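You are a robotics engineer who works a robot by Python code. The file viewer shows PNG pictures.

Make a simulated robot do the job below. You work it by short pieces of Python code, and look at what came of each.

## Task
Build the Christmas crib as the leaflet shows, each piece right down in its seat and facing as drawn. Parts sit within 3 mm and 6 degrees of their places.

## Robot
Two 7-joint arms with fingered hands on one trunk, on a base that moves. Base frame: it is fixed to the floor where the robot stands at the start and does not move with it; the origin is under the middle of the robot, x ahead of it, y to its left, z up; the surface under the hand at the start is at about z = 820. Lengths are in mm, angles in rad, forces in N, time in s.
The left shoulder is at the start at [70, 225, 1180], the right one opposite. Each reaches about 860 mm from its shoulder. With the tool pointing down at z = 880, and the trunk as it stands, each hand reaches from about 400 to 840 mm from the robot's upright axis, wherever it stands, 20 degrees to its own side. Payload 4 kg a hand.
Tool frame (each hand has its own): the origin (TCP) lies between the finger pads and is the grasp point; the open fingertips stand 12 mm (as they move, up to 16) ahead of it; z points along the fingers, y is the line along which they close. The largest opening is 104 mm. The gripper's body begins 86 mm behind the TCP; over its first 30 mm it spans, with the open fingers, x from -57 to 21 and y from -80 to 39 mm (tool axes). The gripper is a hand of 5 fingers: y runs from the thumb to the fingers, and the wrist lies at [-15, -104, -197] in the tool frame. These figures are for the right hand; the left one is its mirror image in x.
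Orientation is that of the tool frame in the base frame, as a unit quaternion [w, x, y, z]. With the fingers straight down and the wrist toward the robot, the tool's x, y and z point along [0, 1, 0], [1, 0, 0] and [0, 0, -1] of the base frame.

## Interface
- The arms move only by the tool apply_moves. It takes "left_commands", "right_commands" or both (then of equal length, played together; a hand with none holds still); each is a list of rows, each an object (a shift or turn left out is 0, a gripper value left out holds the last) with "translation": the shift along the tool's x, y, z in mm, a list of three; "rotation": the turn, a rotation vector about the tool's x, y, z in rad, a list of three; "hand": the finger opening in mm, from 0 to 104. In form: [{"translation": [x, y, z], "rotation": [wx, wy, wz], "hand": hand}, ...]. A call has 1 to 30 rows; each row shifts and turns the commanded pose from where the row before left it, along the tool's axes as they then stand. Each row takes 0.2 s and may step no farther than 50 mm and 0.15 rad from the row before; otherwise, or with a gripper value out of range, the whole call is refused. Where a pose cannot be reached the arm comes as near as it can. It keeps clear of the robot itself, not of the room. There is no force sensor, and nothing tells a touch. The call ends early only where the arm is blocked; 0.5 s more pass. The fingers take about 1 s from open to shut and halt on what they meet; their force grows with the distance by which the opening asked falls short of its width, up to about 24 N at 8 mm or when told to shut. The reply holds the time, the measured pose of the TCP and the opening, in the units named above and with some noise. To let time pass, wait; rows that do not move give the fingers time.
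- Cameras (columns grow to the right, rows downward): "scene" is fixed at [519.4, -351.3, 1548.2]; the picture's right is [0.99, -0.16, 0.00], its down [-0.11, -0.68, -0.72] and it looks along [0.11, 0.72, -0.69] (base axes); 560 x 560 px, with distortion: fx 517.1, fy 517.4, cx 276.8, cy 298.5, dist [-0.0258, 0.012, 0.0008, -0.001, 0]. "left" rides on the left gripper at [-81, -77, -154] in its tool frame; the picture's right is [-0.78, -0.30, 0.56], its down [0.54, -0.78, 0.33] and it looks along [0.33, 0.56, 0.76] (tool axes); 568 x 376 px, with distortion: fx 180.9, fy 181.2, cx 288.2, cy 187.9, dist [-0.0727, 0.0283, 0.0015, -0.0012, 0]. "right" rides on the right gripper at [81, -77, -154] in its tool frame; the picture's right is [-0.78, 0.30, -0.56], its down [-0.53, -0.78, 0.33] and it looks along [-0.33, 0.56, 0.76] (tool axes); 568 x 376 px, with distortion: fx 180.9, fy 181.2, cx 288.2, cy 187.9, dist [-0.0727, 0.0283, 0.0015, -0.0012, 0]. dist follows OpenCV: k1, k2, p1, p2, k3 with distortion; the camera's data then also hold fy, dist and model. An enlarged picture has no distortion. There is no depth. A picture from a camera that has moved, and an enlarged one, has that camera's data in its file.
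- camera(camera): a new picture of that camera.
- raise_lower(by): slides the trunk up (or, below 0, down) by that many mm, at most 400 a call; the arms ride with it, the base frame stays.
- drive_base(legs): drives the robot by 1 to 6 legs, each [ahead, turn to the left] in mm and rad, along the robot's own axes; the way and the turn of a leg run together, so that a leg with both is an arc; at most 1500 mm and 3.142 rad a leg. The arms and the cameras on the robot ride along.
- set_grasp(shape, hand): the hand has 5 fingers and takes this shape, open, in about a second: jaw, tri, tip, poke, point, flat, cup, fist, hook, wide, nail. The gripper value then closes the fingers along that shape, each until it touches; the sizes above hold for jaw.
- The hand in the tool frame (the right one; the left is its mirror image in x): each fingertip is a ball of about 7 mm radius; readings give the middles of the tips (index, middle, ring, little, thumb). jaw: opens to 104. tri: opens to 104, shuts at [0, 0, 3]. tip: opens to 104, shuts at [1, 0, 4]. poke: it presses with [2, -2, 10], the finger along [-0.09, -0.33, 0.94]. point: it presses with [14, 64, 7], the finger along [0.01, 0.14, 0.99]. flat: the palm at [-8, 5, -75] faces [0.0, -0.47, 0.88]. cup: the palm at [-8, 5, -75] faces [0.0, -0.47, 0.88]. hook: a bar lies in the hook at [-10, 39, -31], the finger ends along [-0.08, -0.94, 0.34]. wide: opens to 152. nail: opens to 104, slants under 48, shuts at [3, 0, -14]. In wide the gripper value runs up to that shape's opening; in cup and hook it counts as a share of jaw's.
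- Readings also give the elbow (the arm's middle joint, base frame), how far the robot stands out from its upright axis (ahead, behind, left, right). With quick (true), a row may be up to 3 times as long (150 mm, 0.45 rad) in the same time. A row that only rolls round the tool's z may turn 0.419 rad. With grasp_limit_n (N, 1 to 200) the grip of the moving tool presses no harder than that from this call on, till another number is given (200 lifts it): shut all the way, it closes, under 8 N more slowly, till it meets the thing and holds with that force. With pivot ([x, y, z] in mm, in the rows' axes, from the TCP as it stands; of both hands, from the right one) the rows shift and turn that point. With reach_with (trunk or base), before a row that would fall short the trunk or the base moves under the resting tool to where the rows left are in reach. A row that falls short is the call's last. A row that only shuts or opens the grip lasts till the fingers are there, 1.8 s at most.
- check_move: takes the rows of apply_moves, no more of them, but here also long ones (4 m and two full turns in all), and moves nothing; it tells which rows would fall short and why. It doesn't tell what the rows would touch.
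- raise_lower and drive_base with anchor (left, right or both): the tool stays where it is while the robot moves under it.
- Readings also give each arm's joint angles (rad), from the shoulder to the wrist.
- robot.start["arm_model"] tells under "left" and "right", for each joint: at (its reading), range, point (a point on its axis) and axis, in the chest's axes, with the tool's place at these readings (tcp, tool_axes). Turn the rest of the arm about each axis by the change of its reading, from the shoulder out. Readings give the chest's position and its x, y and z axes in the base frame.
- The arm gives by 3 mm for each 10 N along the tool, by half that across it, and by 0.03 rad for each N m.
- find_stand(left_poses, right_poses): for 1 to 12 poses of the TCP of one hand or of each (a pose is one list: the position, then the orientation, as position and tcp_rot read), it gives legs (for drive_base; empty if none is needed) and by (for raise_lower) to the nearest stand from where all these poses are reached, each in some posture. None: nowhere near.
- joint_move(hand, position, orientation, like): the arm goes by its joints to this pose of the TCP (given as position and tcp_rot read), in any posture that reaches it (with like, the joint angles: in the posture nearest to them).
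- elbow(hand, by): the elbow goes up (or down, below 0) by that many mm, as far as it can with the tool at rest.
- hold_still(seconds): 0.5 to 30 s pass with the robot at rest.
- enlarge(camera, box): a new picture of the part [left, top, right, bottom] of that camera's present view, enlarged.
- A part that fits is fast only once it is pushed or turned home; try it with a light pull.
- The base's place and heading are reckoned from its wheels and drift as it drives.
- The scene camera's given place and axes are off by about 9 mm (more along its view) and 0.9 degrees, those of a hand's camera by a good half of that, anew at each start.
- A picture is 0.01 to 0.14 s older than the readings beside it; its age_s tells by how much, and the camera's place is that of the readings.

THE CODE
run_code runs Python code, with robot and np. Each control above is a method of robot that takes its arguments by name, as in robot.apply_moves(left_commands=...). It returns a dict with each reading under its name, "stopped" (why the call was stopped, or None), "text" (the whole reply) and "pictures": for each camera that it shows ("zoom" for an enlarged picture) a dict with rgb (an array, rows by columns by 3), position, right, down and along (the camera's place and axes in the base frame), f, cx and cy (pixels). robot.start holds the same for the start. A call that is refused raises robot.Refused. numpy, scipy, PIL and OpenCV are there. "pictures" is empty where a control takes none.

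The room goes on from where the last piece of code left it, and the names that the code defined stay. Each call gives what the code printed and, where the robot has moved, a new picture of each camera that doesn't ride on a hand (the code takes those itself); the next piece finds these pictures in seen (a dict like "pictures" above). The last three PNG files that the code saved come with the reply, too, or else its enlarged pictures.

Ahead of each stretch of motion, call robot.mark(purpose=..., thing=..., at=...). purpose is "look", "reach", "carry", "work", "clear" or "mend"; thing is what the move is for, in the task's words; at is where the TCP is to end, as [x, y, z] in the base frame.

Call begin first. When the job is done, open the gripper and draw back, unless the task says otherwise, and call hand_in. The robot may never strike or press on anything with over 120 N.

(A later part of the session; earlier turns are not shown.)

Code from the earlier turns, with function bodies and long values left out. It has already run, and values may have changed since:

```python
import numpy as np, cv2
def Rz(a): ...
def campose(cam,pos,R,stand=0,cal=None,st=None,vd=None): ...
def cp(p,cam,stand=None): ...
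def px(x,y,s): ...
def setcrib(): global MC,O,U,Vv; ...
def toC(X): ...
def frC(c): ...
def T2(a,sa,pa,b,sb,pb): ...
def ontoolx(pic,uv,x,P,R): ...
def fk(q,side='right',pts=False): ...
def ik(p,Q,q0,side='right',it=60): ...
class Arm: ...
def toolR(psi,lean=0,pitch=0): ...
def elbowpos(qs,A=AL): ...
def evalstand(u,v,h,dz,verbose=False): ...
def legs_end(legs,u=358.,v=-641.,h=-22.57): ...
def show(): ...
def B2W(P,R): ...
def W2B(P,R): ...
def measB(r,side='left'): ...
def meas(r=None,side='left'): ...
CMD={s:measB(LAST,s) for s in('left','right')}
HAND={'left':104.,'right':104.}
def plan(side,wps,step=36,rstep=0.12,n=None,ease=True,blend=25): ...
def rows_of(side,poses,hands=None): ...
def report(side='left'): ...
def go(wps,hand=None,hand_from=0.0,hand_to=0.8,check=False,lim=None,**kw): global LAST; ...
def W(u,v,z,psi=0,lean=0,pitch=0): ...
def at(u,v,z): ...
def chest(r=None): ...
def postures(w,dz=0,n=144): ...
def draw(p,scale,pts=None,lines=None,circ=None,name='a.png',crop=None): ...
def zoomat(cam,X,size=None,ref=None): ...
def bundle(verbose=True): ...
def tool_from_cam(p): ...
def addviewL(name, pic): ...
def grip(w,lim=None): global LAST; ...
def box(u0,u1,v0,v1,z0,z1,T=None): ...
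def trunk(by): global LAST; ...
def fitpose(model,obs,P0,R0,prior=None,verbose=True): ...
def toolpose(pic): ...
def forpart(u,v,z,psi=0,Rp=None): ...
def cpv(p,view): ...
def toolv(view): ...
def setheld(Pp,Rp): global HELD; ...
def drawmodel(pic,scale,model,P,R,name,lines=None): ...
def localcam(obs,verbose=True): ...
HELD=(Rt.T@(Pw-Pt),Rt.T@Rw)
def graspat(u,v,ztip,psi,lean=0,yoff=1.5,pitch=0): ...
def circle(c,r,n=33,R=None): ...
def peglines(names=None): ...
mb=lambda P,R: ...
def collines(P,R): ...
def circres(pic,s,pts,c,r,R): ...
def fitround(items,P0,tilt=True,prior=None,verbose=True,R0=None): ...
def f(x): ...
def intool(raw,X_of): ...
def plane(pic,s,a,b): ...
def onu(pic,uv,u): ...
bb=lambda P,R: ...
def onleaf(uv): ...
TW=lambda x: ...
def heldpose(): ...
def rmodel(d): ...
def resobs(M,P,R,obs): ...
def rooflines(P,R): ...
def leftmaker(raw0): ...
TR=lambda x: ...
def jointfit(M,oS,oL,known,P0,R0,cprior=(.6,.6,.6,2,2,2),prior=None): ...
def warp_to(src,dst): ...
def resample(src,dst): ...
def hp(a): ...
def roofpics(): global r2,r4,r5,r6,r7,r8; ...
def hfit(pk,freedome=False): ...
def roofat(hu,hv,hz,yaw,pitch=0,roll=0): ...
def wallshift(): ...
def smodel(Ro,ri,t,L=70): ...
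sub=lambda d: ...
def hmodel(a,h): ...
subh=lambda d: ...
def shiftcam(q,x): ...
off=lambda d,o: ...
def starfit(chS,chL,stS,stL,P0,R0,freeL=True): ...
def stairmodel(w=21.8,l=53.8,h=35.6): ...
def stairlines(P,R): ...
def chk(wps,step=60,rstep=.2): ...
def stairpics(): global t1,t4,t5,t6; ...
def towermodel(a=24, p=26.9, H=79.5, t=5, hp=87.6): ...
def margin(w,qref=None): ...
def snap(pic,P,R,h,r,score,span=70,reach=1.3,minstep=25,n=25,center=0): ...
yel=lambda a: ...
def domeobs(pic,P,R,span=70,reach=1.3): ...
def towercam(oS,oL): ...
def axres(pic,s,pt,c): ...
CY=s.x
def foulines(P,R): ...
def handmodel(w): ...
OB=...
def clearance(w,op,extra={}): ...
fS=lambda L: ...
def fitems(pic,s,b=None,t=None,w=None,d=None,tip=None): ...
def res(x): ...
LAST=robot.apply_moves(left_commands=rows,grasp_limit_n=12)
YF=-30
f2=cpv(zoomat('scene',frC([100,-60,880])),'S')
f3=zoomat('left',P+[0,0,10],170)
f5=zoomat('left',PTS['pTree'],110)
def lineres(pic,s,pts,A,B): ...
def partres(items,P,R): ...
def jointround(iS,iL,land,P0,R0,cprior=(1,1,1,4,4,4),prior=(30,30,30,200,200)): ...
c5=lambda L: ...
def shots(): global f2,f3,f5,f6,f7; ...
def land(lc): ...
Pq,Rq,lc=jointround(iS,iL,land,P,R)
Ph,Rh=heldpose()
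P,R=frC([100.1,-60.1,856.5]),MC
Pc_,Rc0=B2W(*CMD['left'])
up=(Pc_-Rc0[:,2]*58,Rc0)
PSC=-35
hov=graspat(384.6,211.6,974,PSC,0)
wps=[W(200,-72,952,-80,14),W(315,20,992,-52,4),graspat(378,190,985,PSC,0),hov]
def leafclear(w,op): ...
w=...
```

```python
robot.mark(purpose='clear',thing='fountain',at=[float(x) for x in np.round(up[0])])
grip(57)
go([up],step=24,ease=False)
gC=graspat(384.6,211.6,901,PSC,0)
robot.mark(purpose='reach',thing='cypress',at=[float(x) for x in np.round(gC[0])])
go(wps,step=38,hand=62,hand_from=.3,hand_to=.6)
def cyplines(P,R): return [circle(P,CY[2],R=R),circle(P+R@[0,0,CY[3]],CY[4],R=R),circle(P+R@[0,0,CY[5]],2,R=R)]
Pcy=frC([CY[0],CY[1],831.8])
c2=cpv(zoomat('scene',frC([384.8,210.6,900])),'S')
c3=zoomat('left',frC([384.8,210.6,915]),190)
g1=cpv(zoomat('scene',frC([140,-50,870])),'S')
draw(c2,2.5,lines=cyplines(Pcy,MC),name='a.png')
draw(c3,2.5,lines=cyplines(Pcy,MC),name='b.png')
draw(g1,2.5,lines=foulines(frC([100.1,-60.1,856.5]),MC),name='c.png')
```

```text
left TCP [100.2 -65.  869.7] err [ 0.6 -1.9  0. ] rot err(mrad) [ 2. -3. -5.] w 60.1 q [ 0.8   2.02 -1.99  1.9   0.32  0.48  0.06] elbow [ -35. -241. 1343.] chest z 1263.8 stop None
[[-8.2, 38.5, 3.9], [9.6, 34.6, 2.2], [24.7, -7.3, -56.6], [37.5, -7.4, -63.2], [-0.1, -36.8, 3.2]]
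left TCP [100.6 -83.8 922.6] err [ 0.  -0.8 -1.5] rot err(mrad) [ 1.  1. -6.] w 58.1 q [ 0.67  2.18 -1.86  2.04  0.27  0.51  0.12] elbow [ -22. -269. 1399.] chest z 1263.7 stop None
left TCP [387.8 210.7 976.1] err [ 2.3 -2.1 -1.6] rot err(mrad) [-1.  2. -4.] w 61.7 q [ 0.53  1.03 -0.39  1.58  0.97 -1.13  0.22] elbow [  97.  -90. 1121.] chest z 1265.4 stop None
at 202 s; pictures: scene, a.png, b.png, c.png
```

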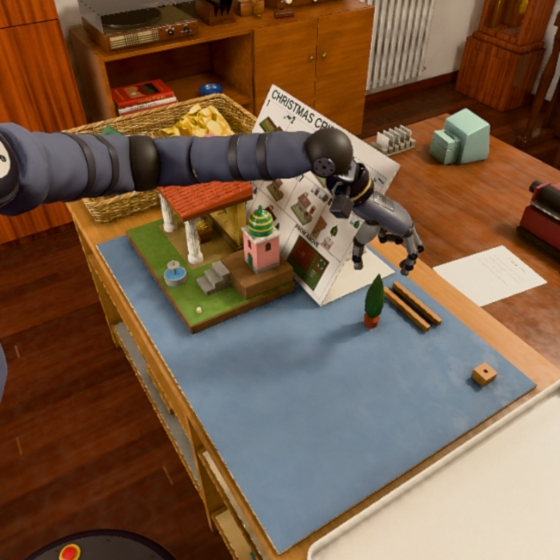

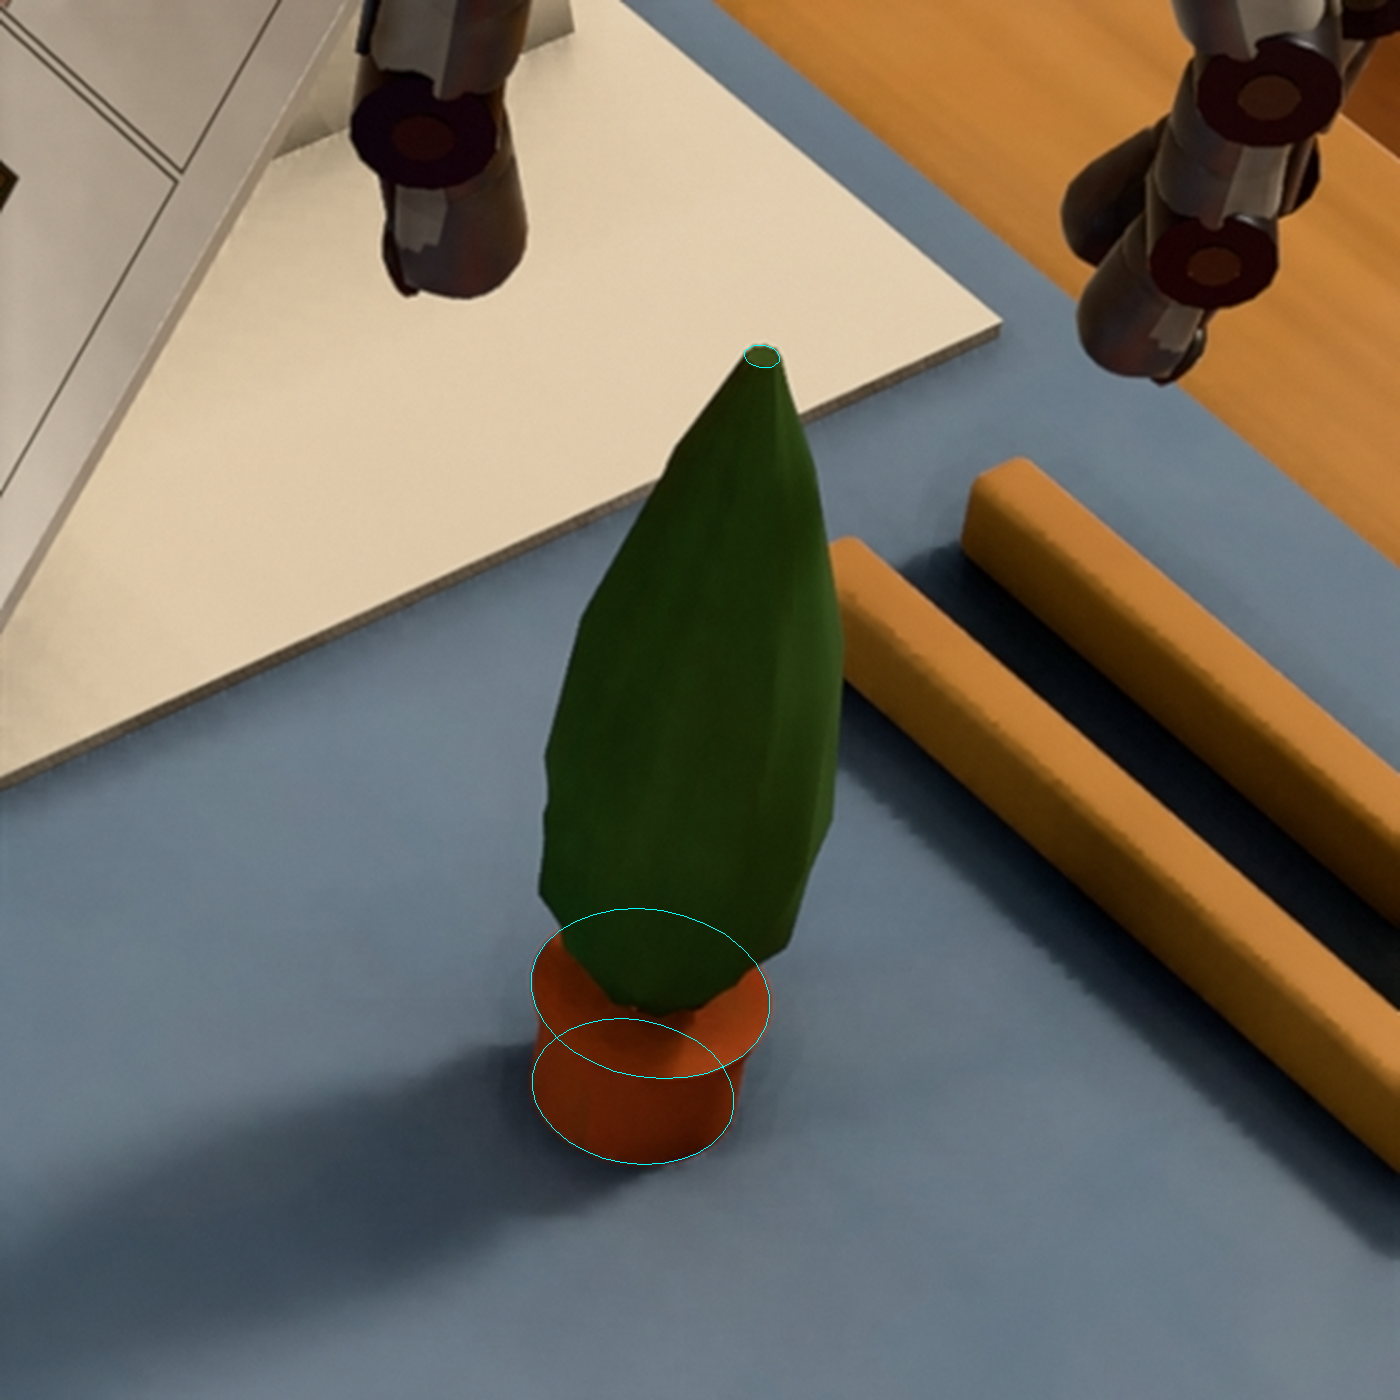

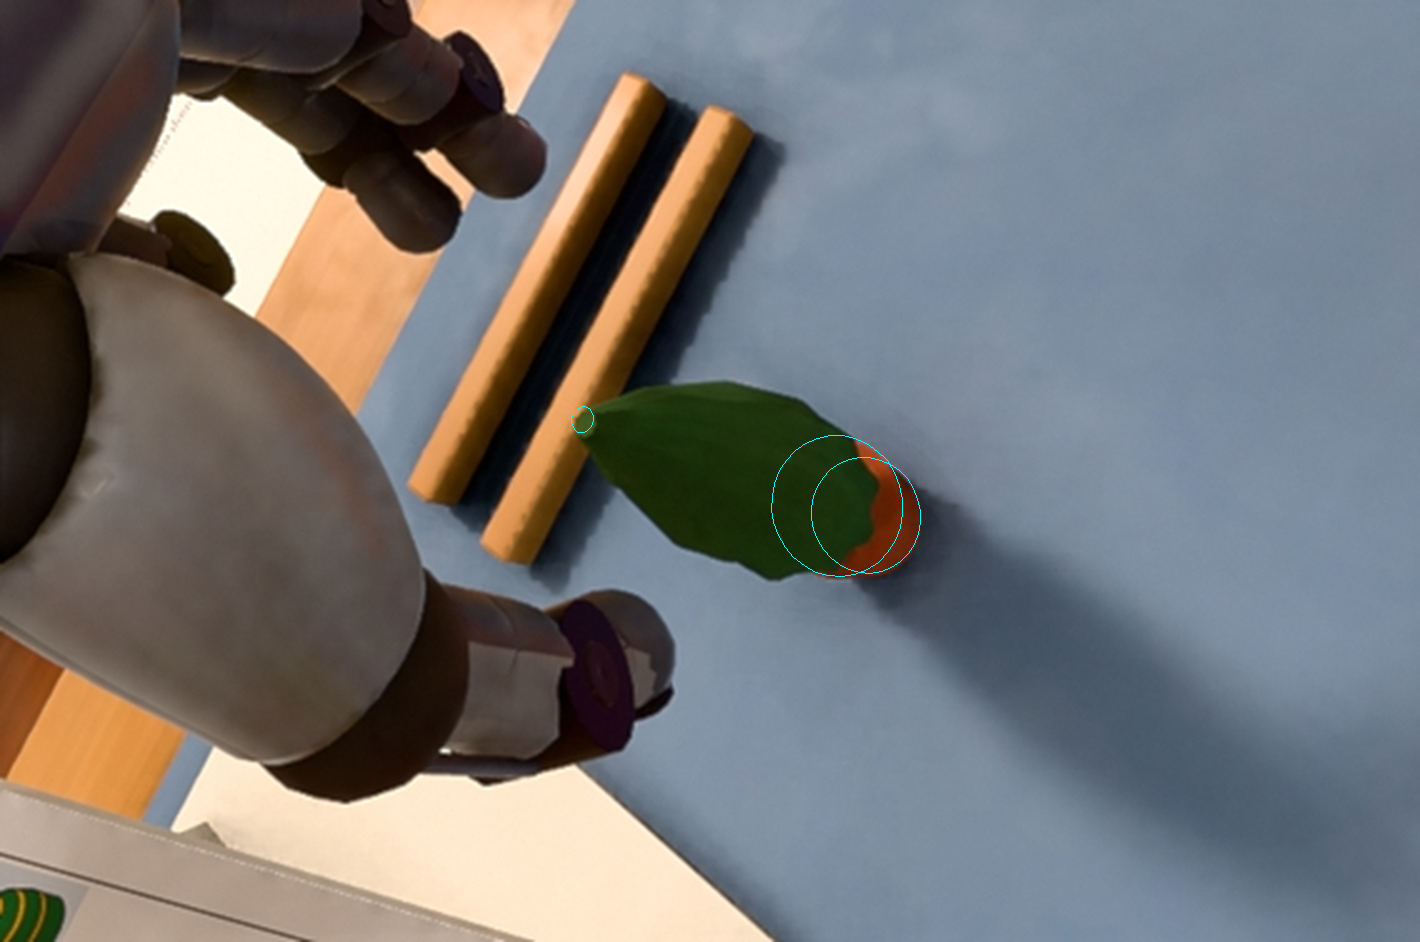

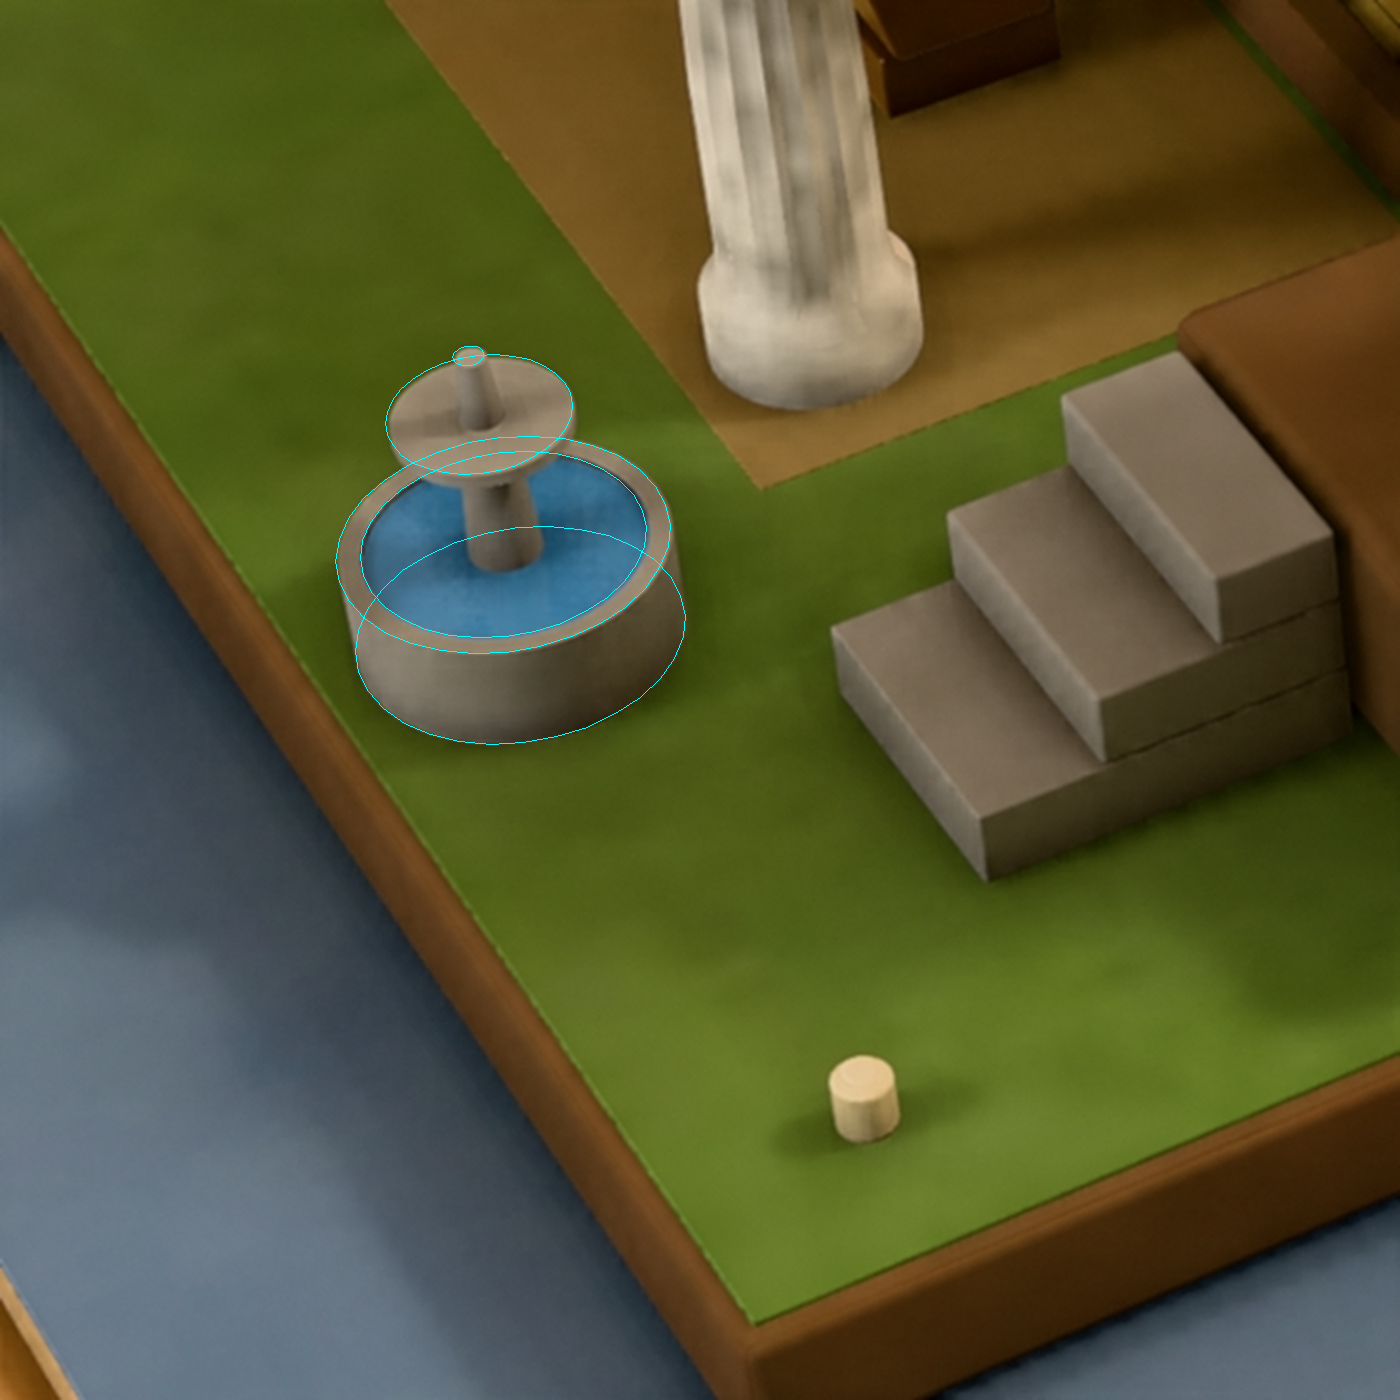

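```python
gC=graspat(382.8,212.2,901,PSC,0,yoff=1.0)
qs,D,E=postures(gC); qn=np.array(LAST['left_joint angles']); dd=np.linalg.norm((qs-qn+np.pi)%(2*np.pi)-np.pi,axis=1); i=dd.argmin(); print(np.round(qs[i],2),np.round(E[i]))
wr=toC(gC[0]+gC[1]@[15,-104,-197]); seg=np.linspace(E[i],wr,20)
cl={k:round(np.linalg.norm(np.maximum(0,np.maximum(np.array(a)-seg,seg-np.array(b))),axis=1).min()) for k,(a,b) in OB.items() if k in('roof','tower','star')}; print(cl)
if min(cl.values())>62:
    go([gC],step=16)
    c2=cpv(zoomat('scene',frC([384.8,210.6,900])),'S')
    c3=zoomat('left',frC([384.8,210.6,875]),170)
    Pm,Rm=meas(LAST,'left')
    draw(c2,2.5,lines=cyplines(Pcy,MC),name='a.png')
    draw(c3,2.5,lines=cyplines(Pcy,MC),name='b.png')
    print(np.round(Rm.T@(Pcy+[0,0,68]-Pm),1),LAST['left_fingertips'])
```

```text
[ 0.44  0.97 -0.42  1.48  0.92 -0.97  0.18] [ 110. -101. 1100.]
{'roof': 105, 'tower': 81, 'star': 153}
left TCP [385.  209.3 902. ] err [ 1.6 -3.8 -2.7] rot err(mrad) [ 1.  2. -2.] w 61.7 q [ 0.43  0.97 -0.42  1.49  0.91 -0.97  0.18] elbow [ 107. -104. 1101.] chest z 1265.4 stop None
[0.7 1.1 2.2] [[-9.5, 38.3, 3.9], [9.2, 38.4, 3.3], [24.9, -6.9, -54.8], [35.9, -8.3, -62.9], [-0.2, -37.9, 3.0]]
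at 203 s; pictures: scene, a.png, b.png
```

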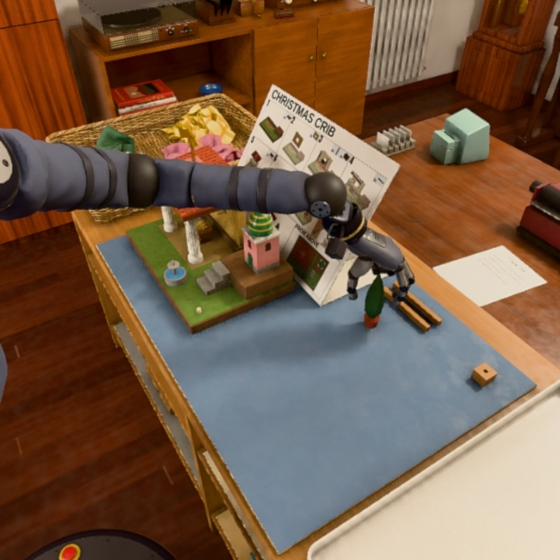

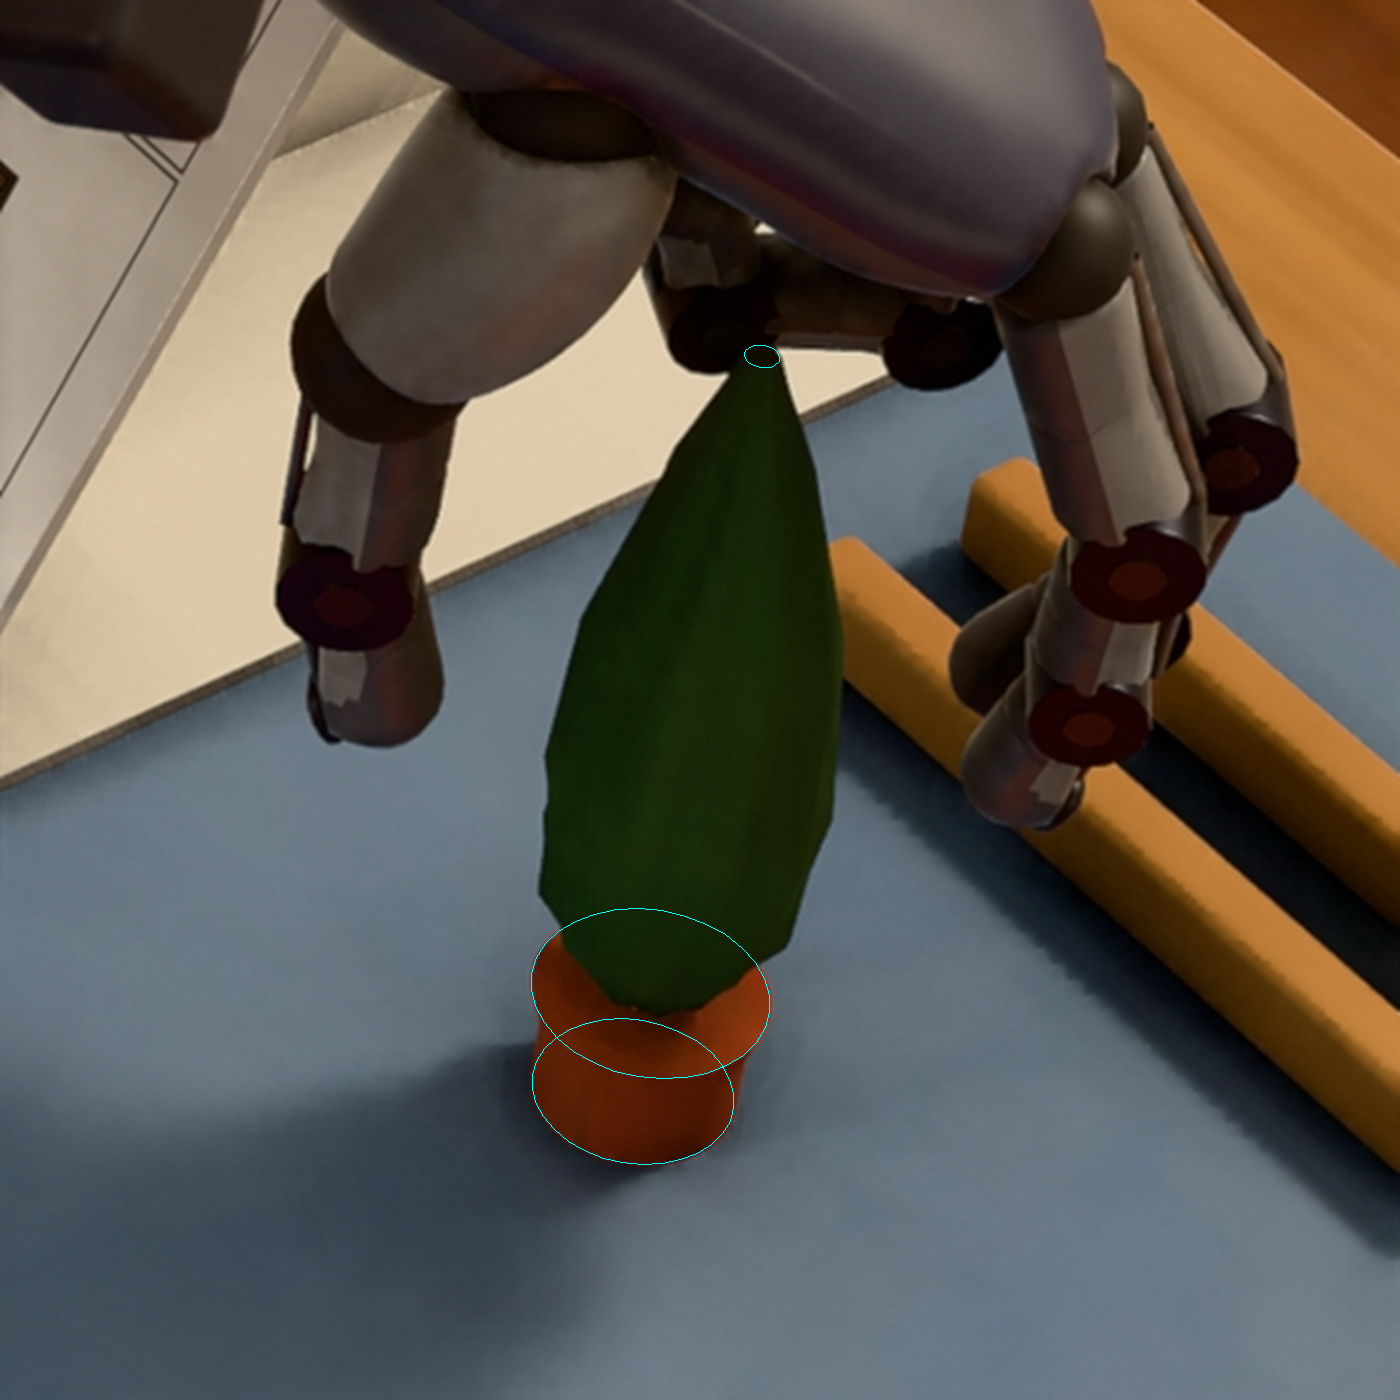

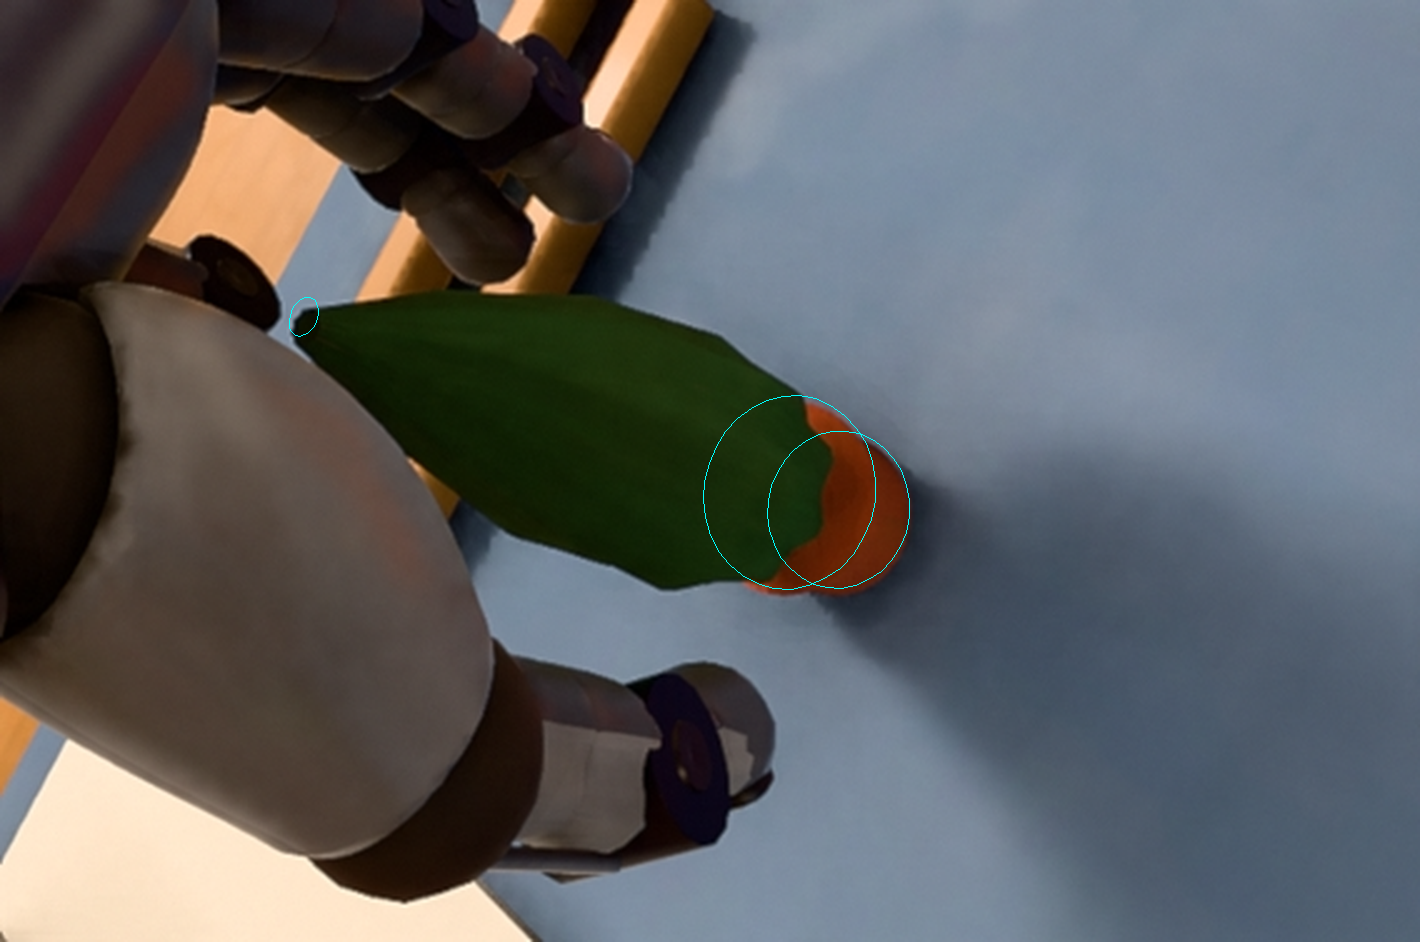

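```python
w=(gC[0]+gC[1]@[1.0,0.5,0],gC[1]); p=W2B(*w)
rows=rows_of('left',[p],[48])+[dict(hand=0)]
LAST=robot.apply_moves(left_commands=rows,grasp_limit_n=14); CMD['left']=p; HAND['left']=0; report(); print(LAST['left_fingertips'])
c2=cpv(zoomat('scene',frC([384.8,210.6,900])),'S')
c3=zoomat('left',frC([384.8,210.6,875]),170)
draw(c2,2.5,lines=cyplines(Pcy,MC),name='a.png')
draw(c3,2.5,lines=cyplines(Pcy,MC),name='b.png')
```

```text
left TCP [384.2 211.  901.1] err [ 1.3 -3.  -3.6] rot err(mrad) [ 1.  2. -2.] w 23.4 q [ 0.43  0.97 -0.42  1.49  0.92 -0.97  0.18] elbow [ 107. -103. 1098.] chest z 1265.4 stop None
[[-9.2, 18.4, 3.8], [8.0, 17.1, 4.2], [24.8, -7.4, -57.4], [36.1, -7.8, -63.3], [0.4, -22.9, 2.9]]
at 205 s; pictures: scene, a.png, b.png
```

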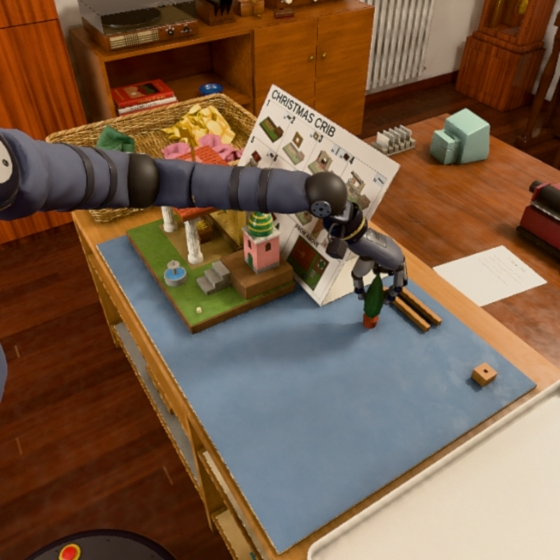

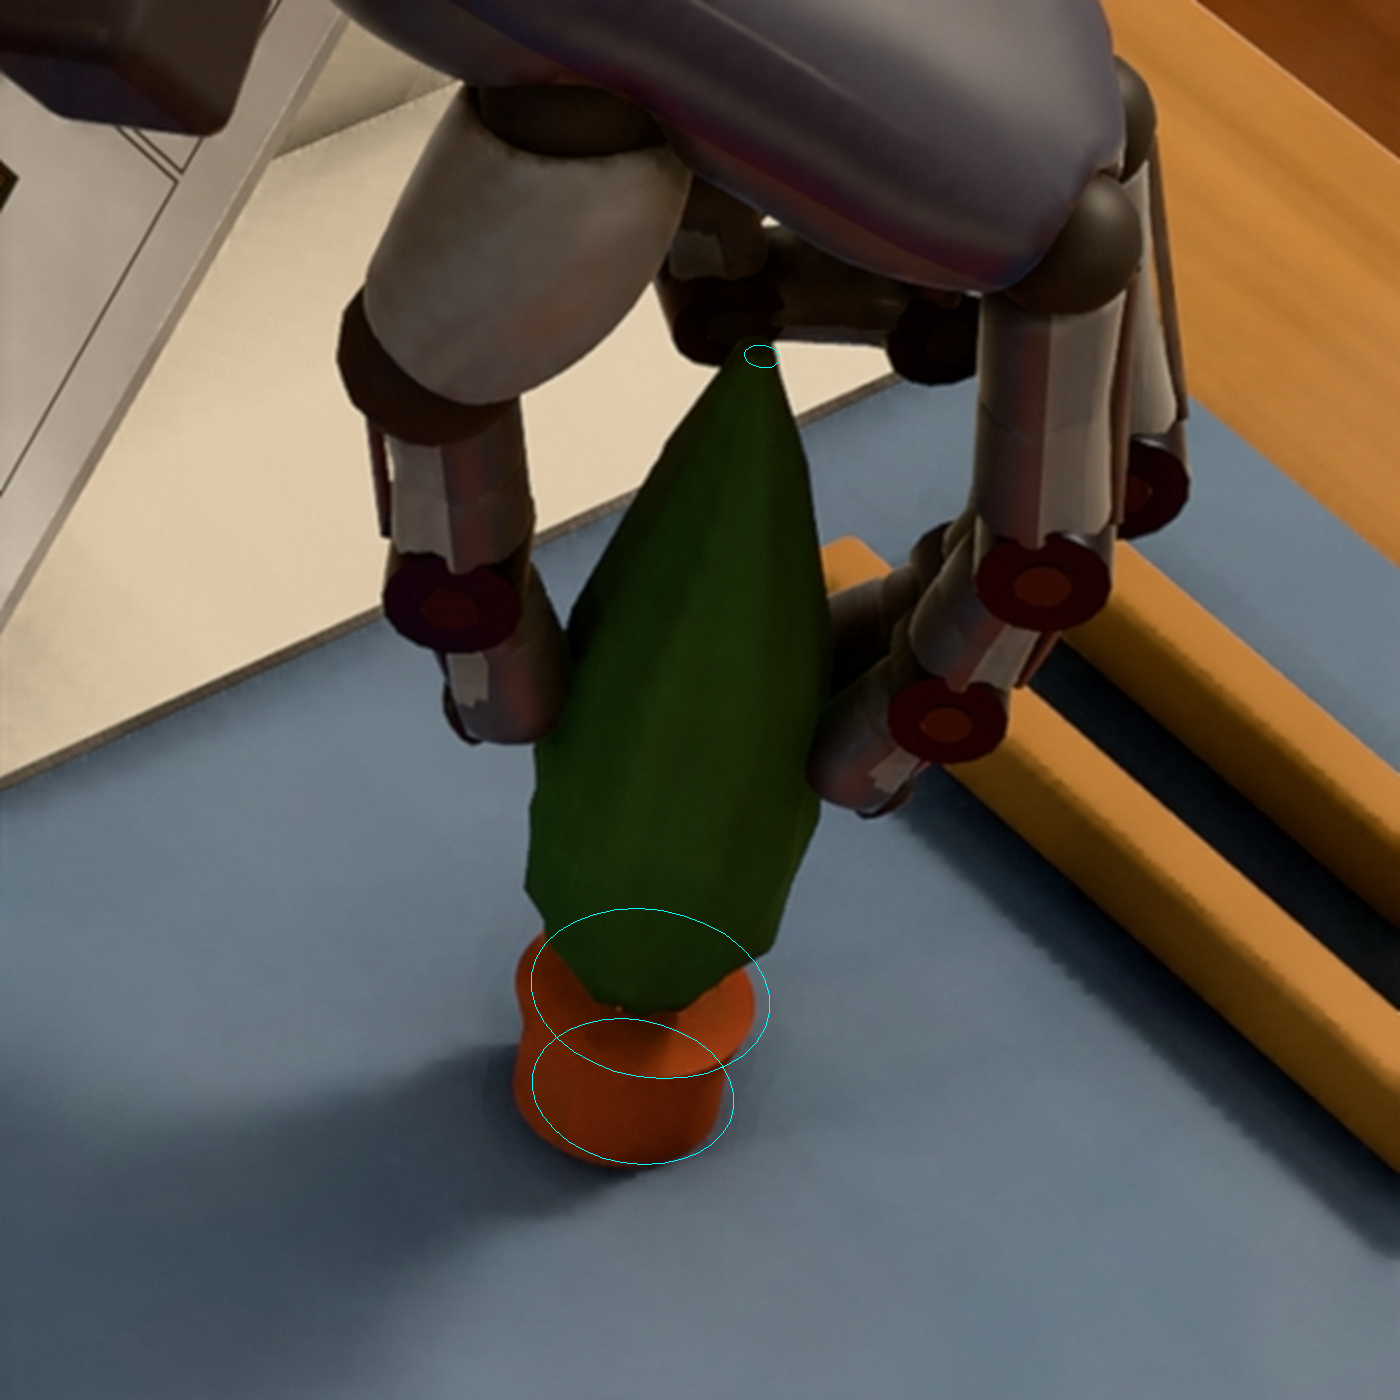

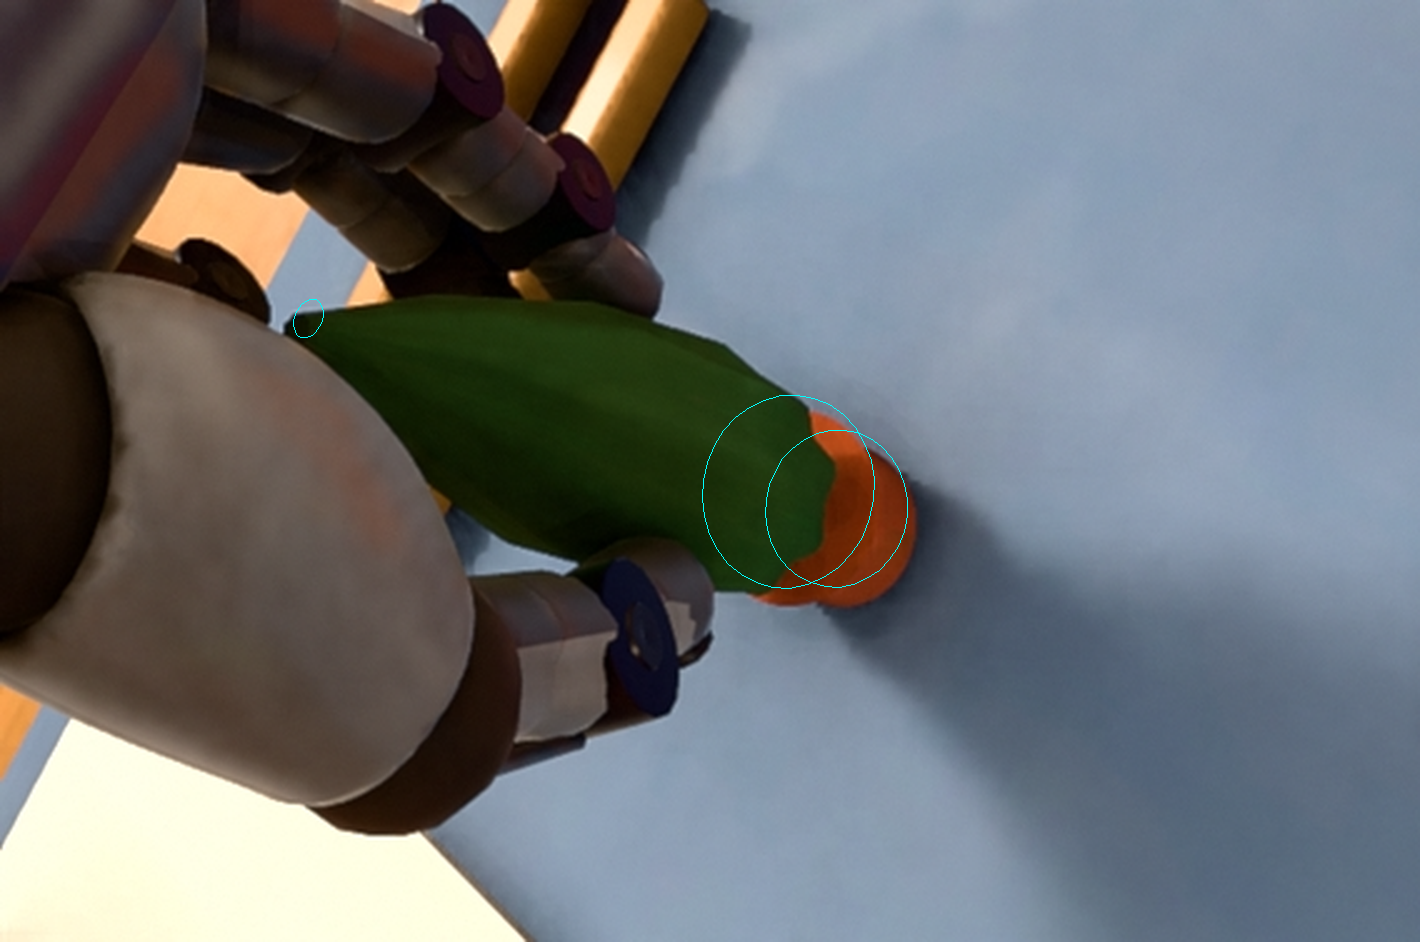

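```python
setheld(frC([383.2,209.0,831.8]),MC)
YC=-22
robot.mark(purpose='carry',thing='cypress',at=[float(x) for x in np.round(forpart(207.5,-60,856.5,YC)[0])])
go([forpart(382.5,208,850,0),forpart(368,182,876,-2)],step=16)
P,R=heldpose()
c2=cpv(zoomat('scene',P+[0,0,65]),'S')
c3=zoomat('left',P+[0,0,43],170)
draw(c2,2.5,lines=cyplines(P,R),name='a.png')
draw(c3,2.5,lines=cyplines(P,R),name='b.png'); print(LAST['left_fingertips'])
```

```text
left TCP [369.  184.9 946.9] err [ 1.1 -2.1 -2. ] rot err(mrad) [-6.  0. -1.] w 22.0 q [ 0.35  1.1  -0.35  1.66  1.01 -1.02  0.22] elbow [  71. -110. 1129.] chest z 1265.4 stop None
[[-9.1, 18.4, 4.9], [8.5, 15.6, 4.4], [25.4, -4.6, -64.8], [36.8, -6.0, -70.8], [-0.1, -22.0, 3.5]]
at 207 s; pictures: scene, a.png, b.png
```

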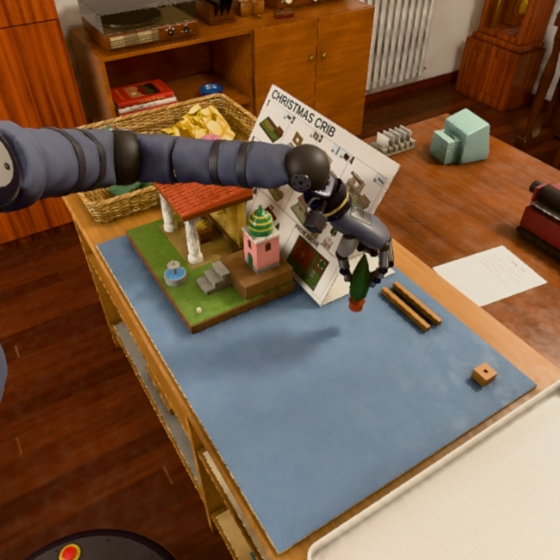

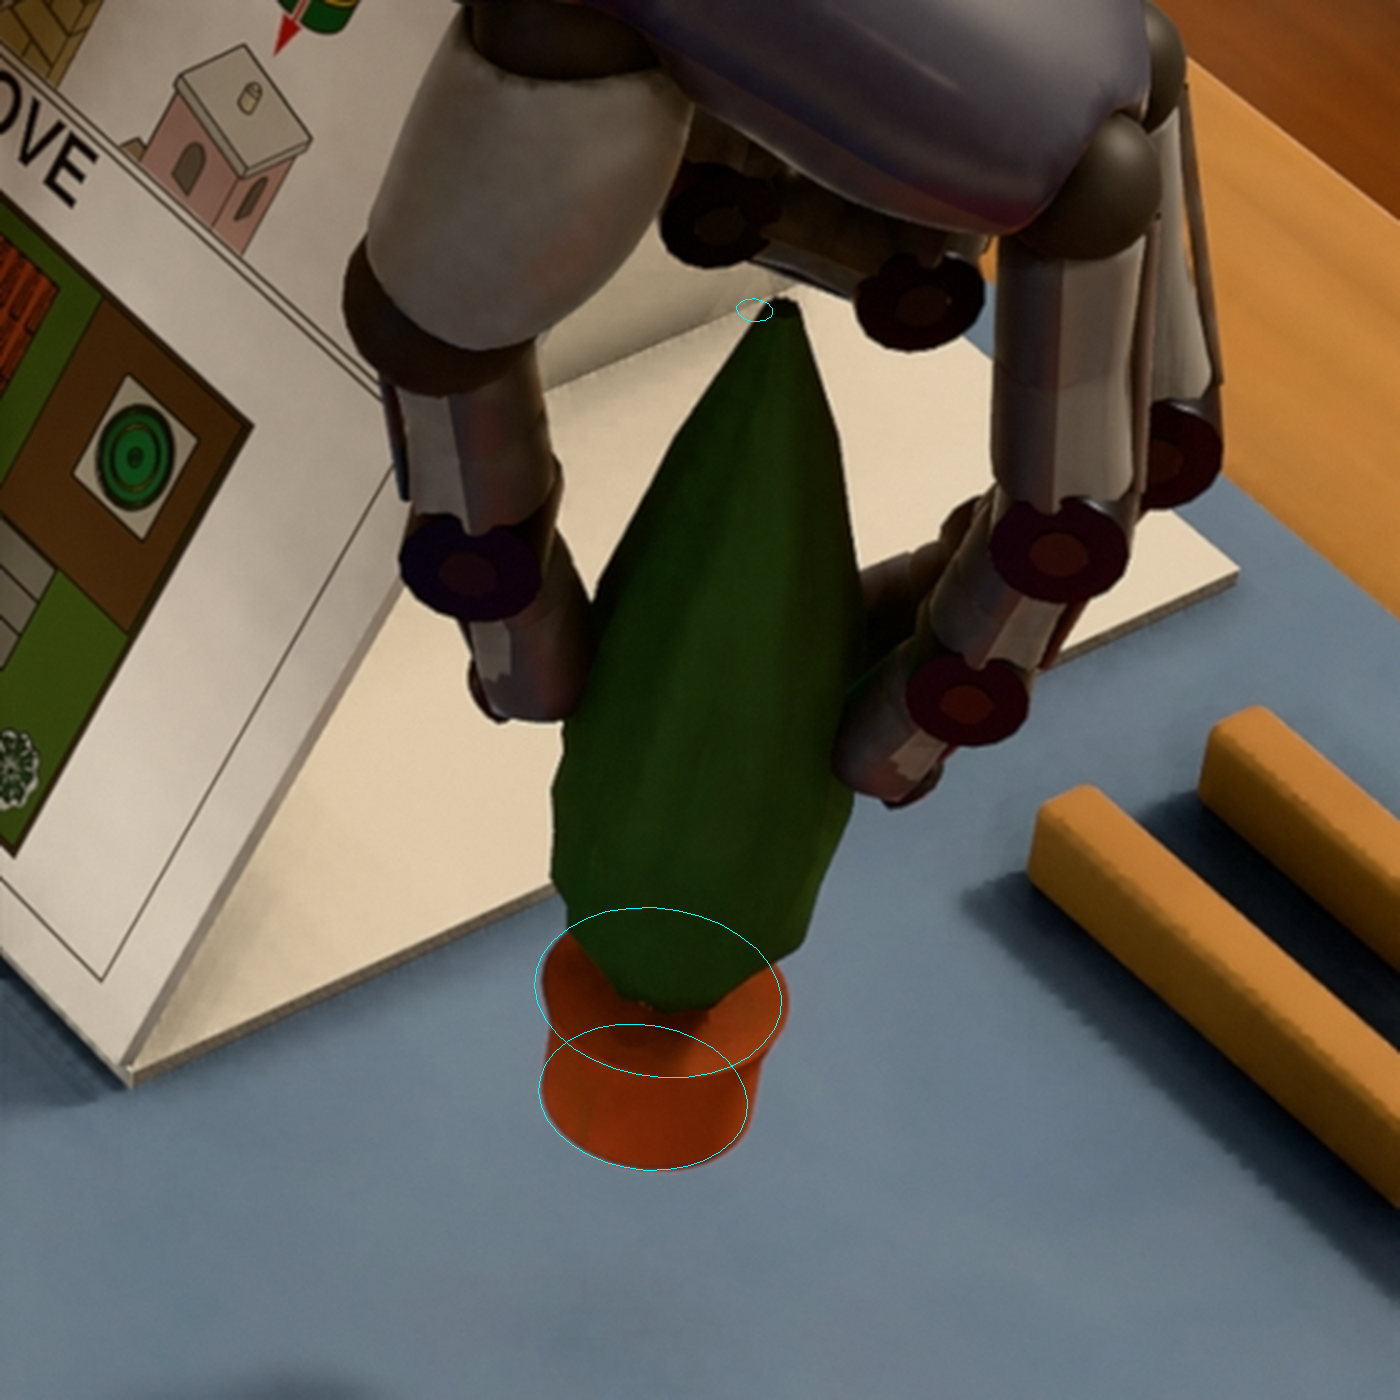

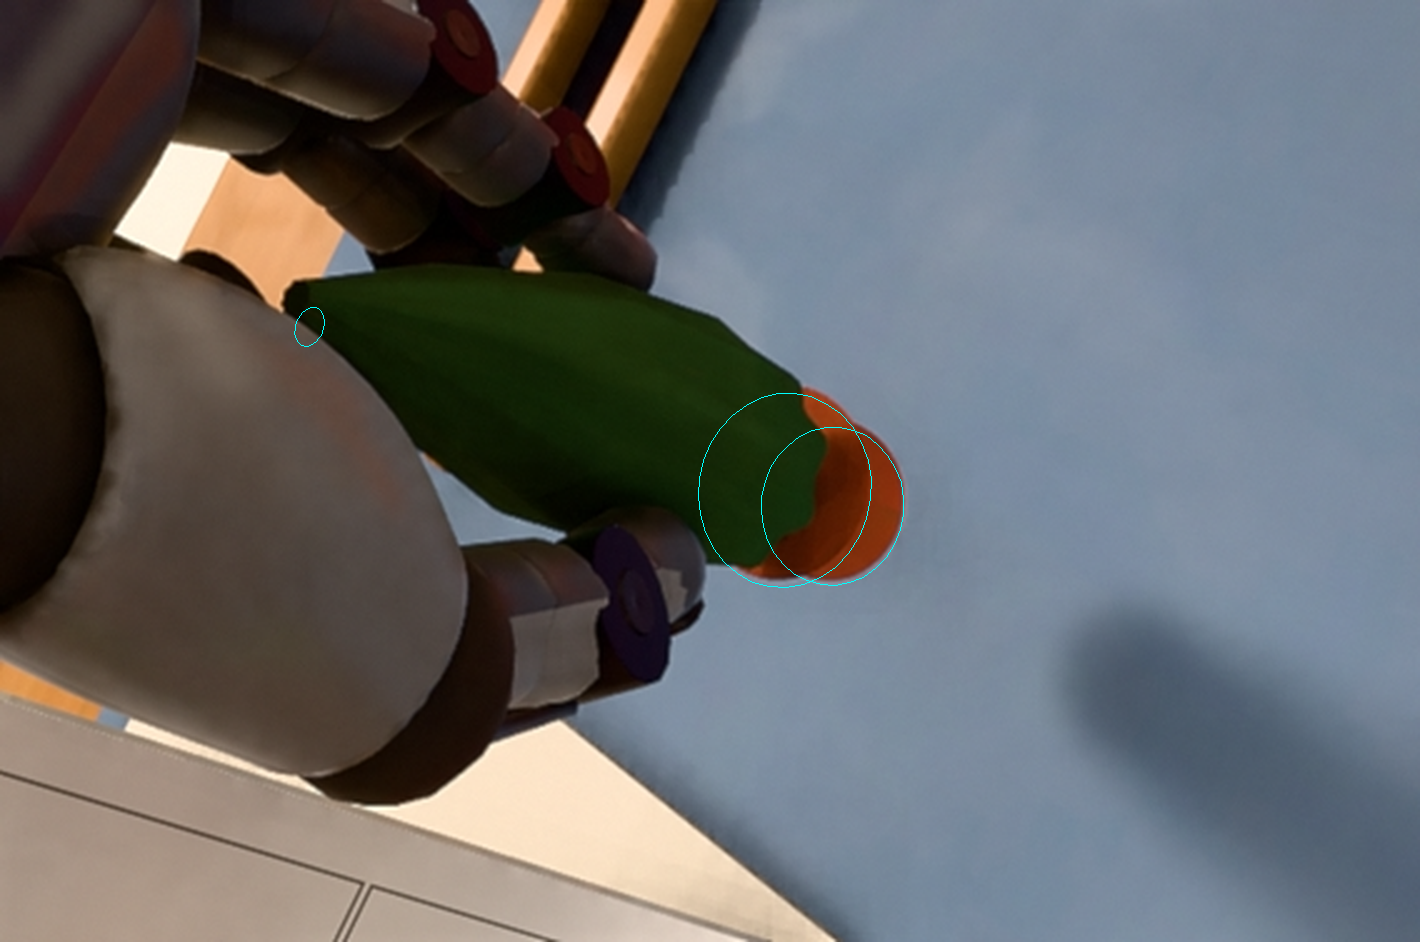

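```python
def citems(pic,s,b=None,t=None,tip=None):
    out=[(pic,s,h,r,pts) for pts,h,r in ((b,0,CY[2]),(t,CY[3],CY[4])) if pts]
    if tip: out.append((pic,s,CY[5],0,[tip]))
    return out
iS=citems(c2,2.5,[(541,1090),(556,1130),(595,1160),(655,1172),(705,1162),(740,1135)],[(542,975),(552,948),(790,1003),(778,966),(775,1040)],(783,308))
iL=citems(c3,2.5,[(870,428),(895,455),(904,495),(895,540),(868,570),(835,580)],[(808,387),(835,400),(745,571),(778,579)],(297,299))
Pq,Rq=fitround(iS+iL,P,R0=R)
setheld(Pq,Rq)
wps=[forpart(305,65,882,-12),forpart(232,-38,880,YC),forpart(207.5,-60,874.5,YC)]
chk(wps)
del OB['cyp'],OB['cyptip']
qn=np.array(LAST['left_joint angles'])
for p in plan('left',wps,step=34):
    w=B2W(*p); wr=toC(w[0]+w[1]@[15,-104,-197]); qs,D,E=postures(w); i=np.linalg.norm((qs-qn+np.pi)%(2*np.pi)-np.pi,axis=1).argmin(); qn=qs[i]
    print(np.round(toC(w[0]+w[1]@HELD[0])),round(np.linalg.norm(wr-[276,-334,1262])),{k:v[0] for k,v in clearance(w,24).items()},np.round(qn,2),np.round(E[i]))
```

```text
fit [369.1 181.6 877. ] tilt deg [-1.3   0.37 -2.  ] res [ 0.2  0.3  0.4  0.1 -0.2 -0.3  0.   0.1  0.2  0.3 -0.  -0.  -0.2  0.4
  0.1 -0.4 -0.1  0.   0.1  0.1  0.   0.1 -0.1  0.1 -0.1]
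5 every row is in reach
left fingertips at the last pose, as now bent (base frame): [[487.0, 347.0, 940.0], [495.0, 363.0, 941.0], [485.0, 388.0, 1010.0], [491.0, 399.0, 1016.0], [458.0, 377.0, 941.0]]
[364. 172. 877.] 453 {} [ 0.31  1.14 -0.33  1.7   1.03 -1.    0.23] [  65. -115. 1135.]
[351. 148. 878.] 432 {} [ 0.18  1.25 -0.3   1.79  1.09 -0.9   0.26] [  40. -126. 1163.]
[336. 121. 880.] 408 {} [-0.01  1.43 -0.26  1.89  1.15 -0.73  0.33] [  17. -134. 1216.]
[321.  94. 881.] 386 {} [-0.01  1.68 -0.47  1.97  1.16 -0.47  0.46] [  14. -133. 1292.]
[306.  68. 882.] 365 {} [ 0.01  1.82 -0.62  2.05  1.07 -0.29  0.59] [  18. -139. 1337.]
[289.  42. 882.] 348 {'tower': 35} [ 0.09  1.91 -0.79  2.12  0.94 -0.18  0.69] [  18. -151. 1363.]
[271.  17. 881.] 334 {'tower': 23} [ 0.18  1.97 -0.96  2.17  0.78 -0.09  0.79] [  14. -166. 1379.]
[253.  -9. 881.] 323 {'tower': 25} [ 0.31  2.01 -1.14  2.21  0.89 -0.03  0.59] [   6. -186. 1387.]
[234. -33. 879.] 314 {} [ 0.33  2.07 -1.25  2.24  1.09  0.06  0.32] [   7. -198. 1402.]
[216. -52. 876.] 310 {} [ 0.31  2.12 -1.33  2.26  1.12  0.16  0.23] [  10. -204. 1415.]
[208. -60. 874.] 309 {} [ 0.33  2.13 -1.38  2.26  1.1   0.18  0.22] [   9. -209. 1416.]
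at 207 s; pictures: scene
```

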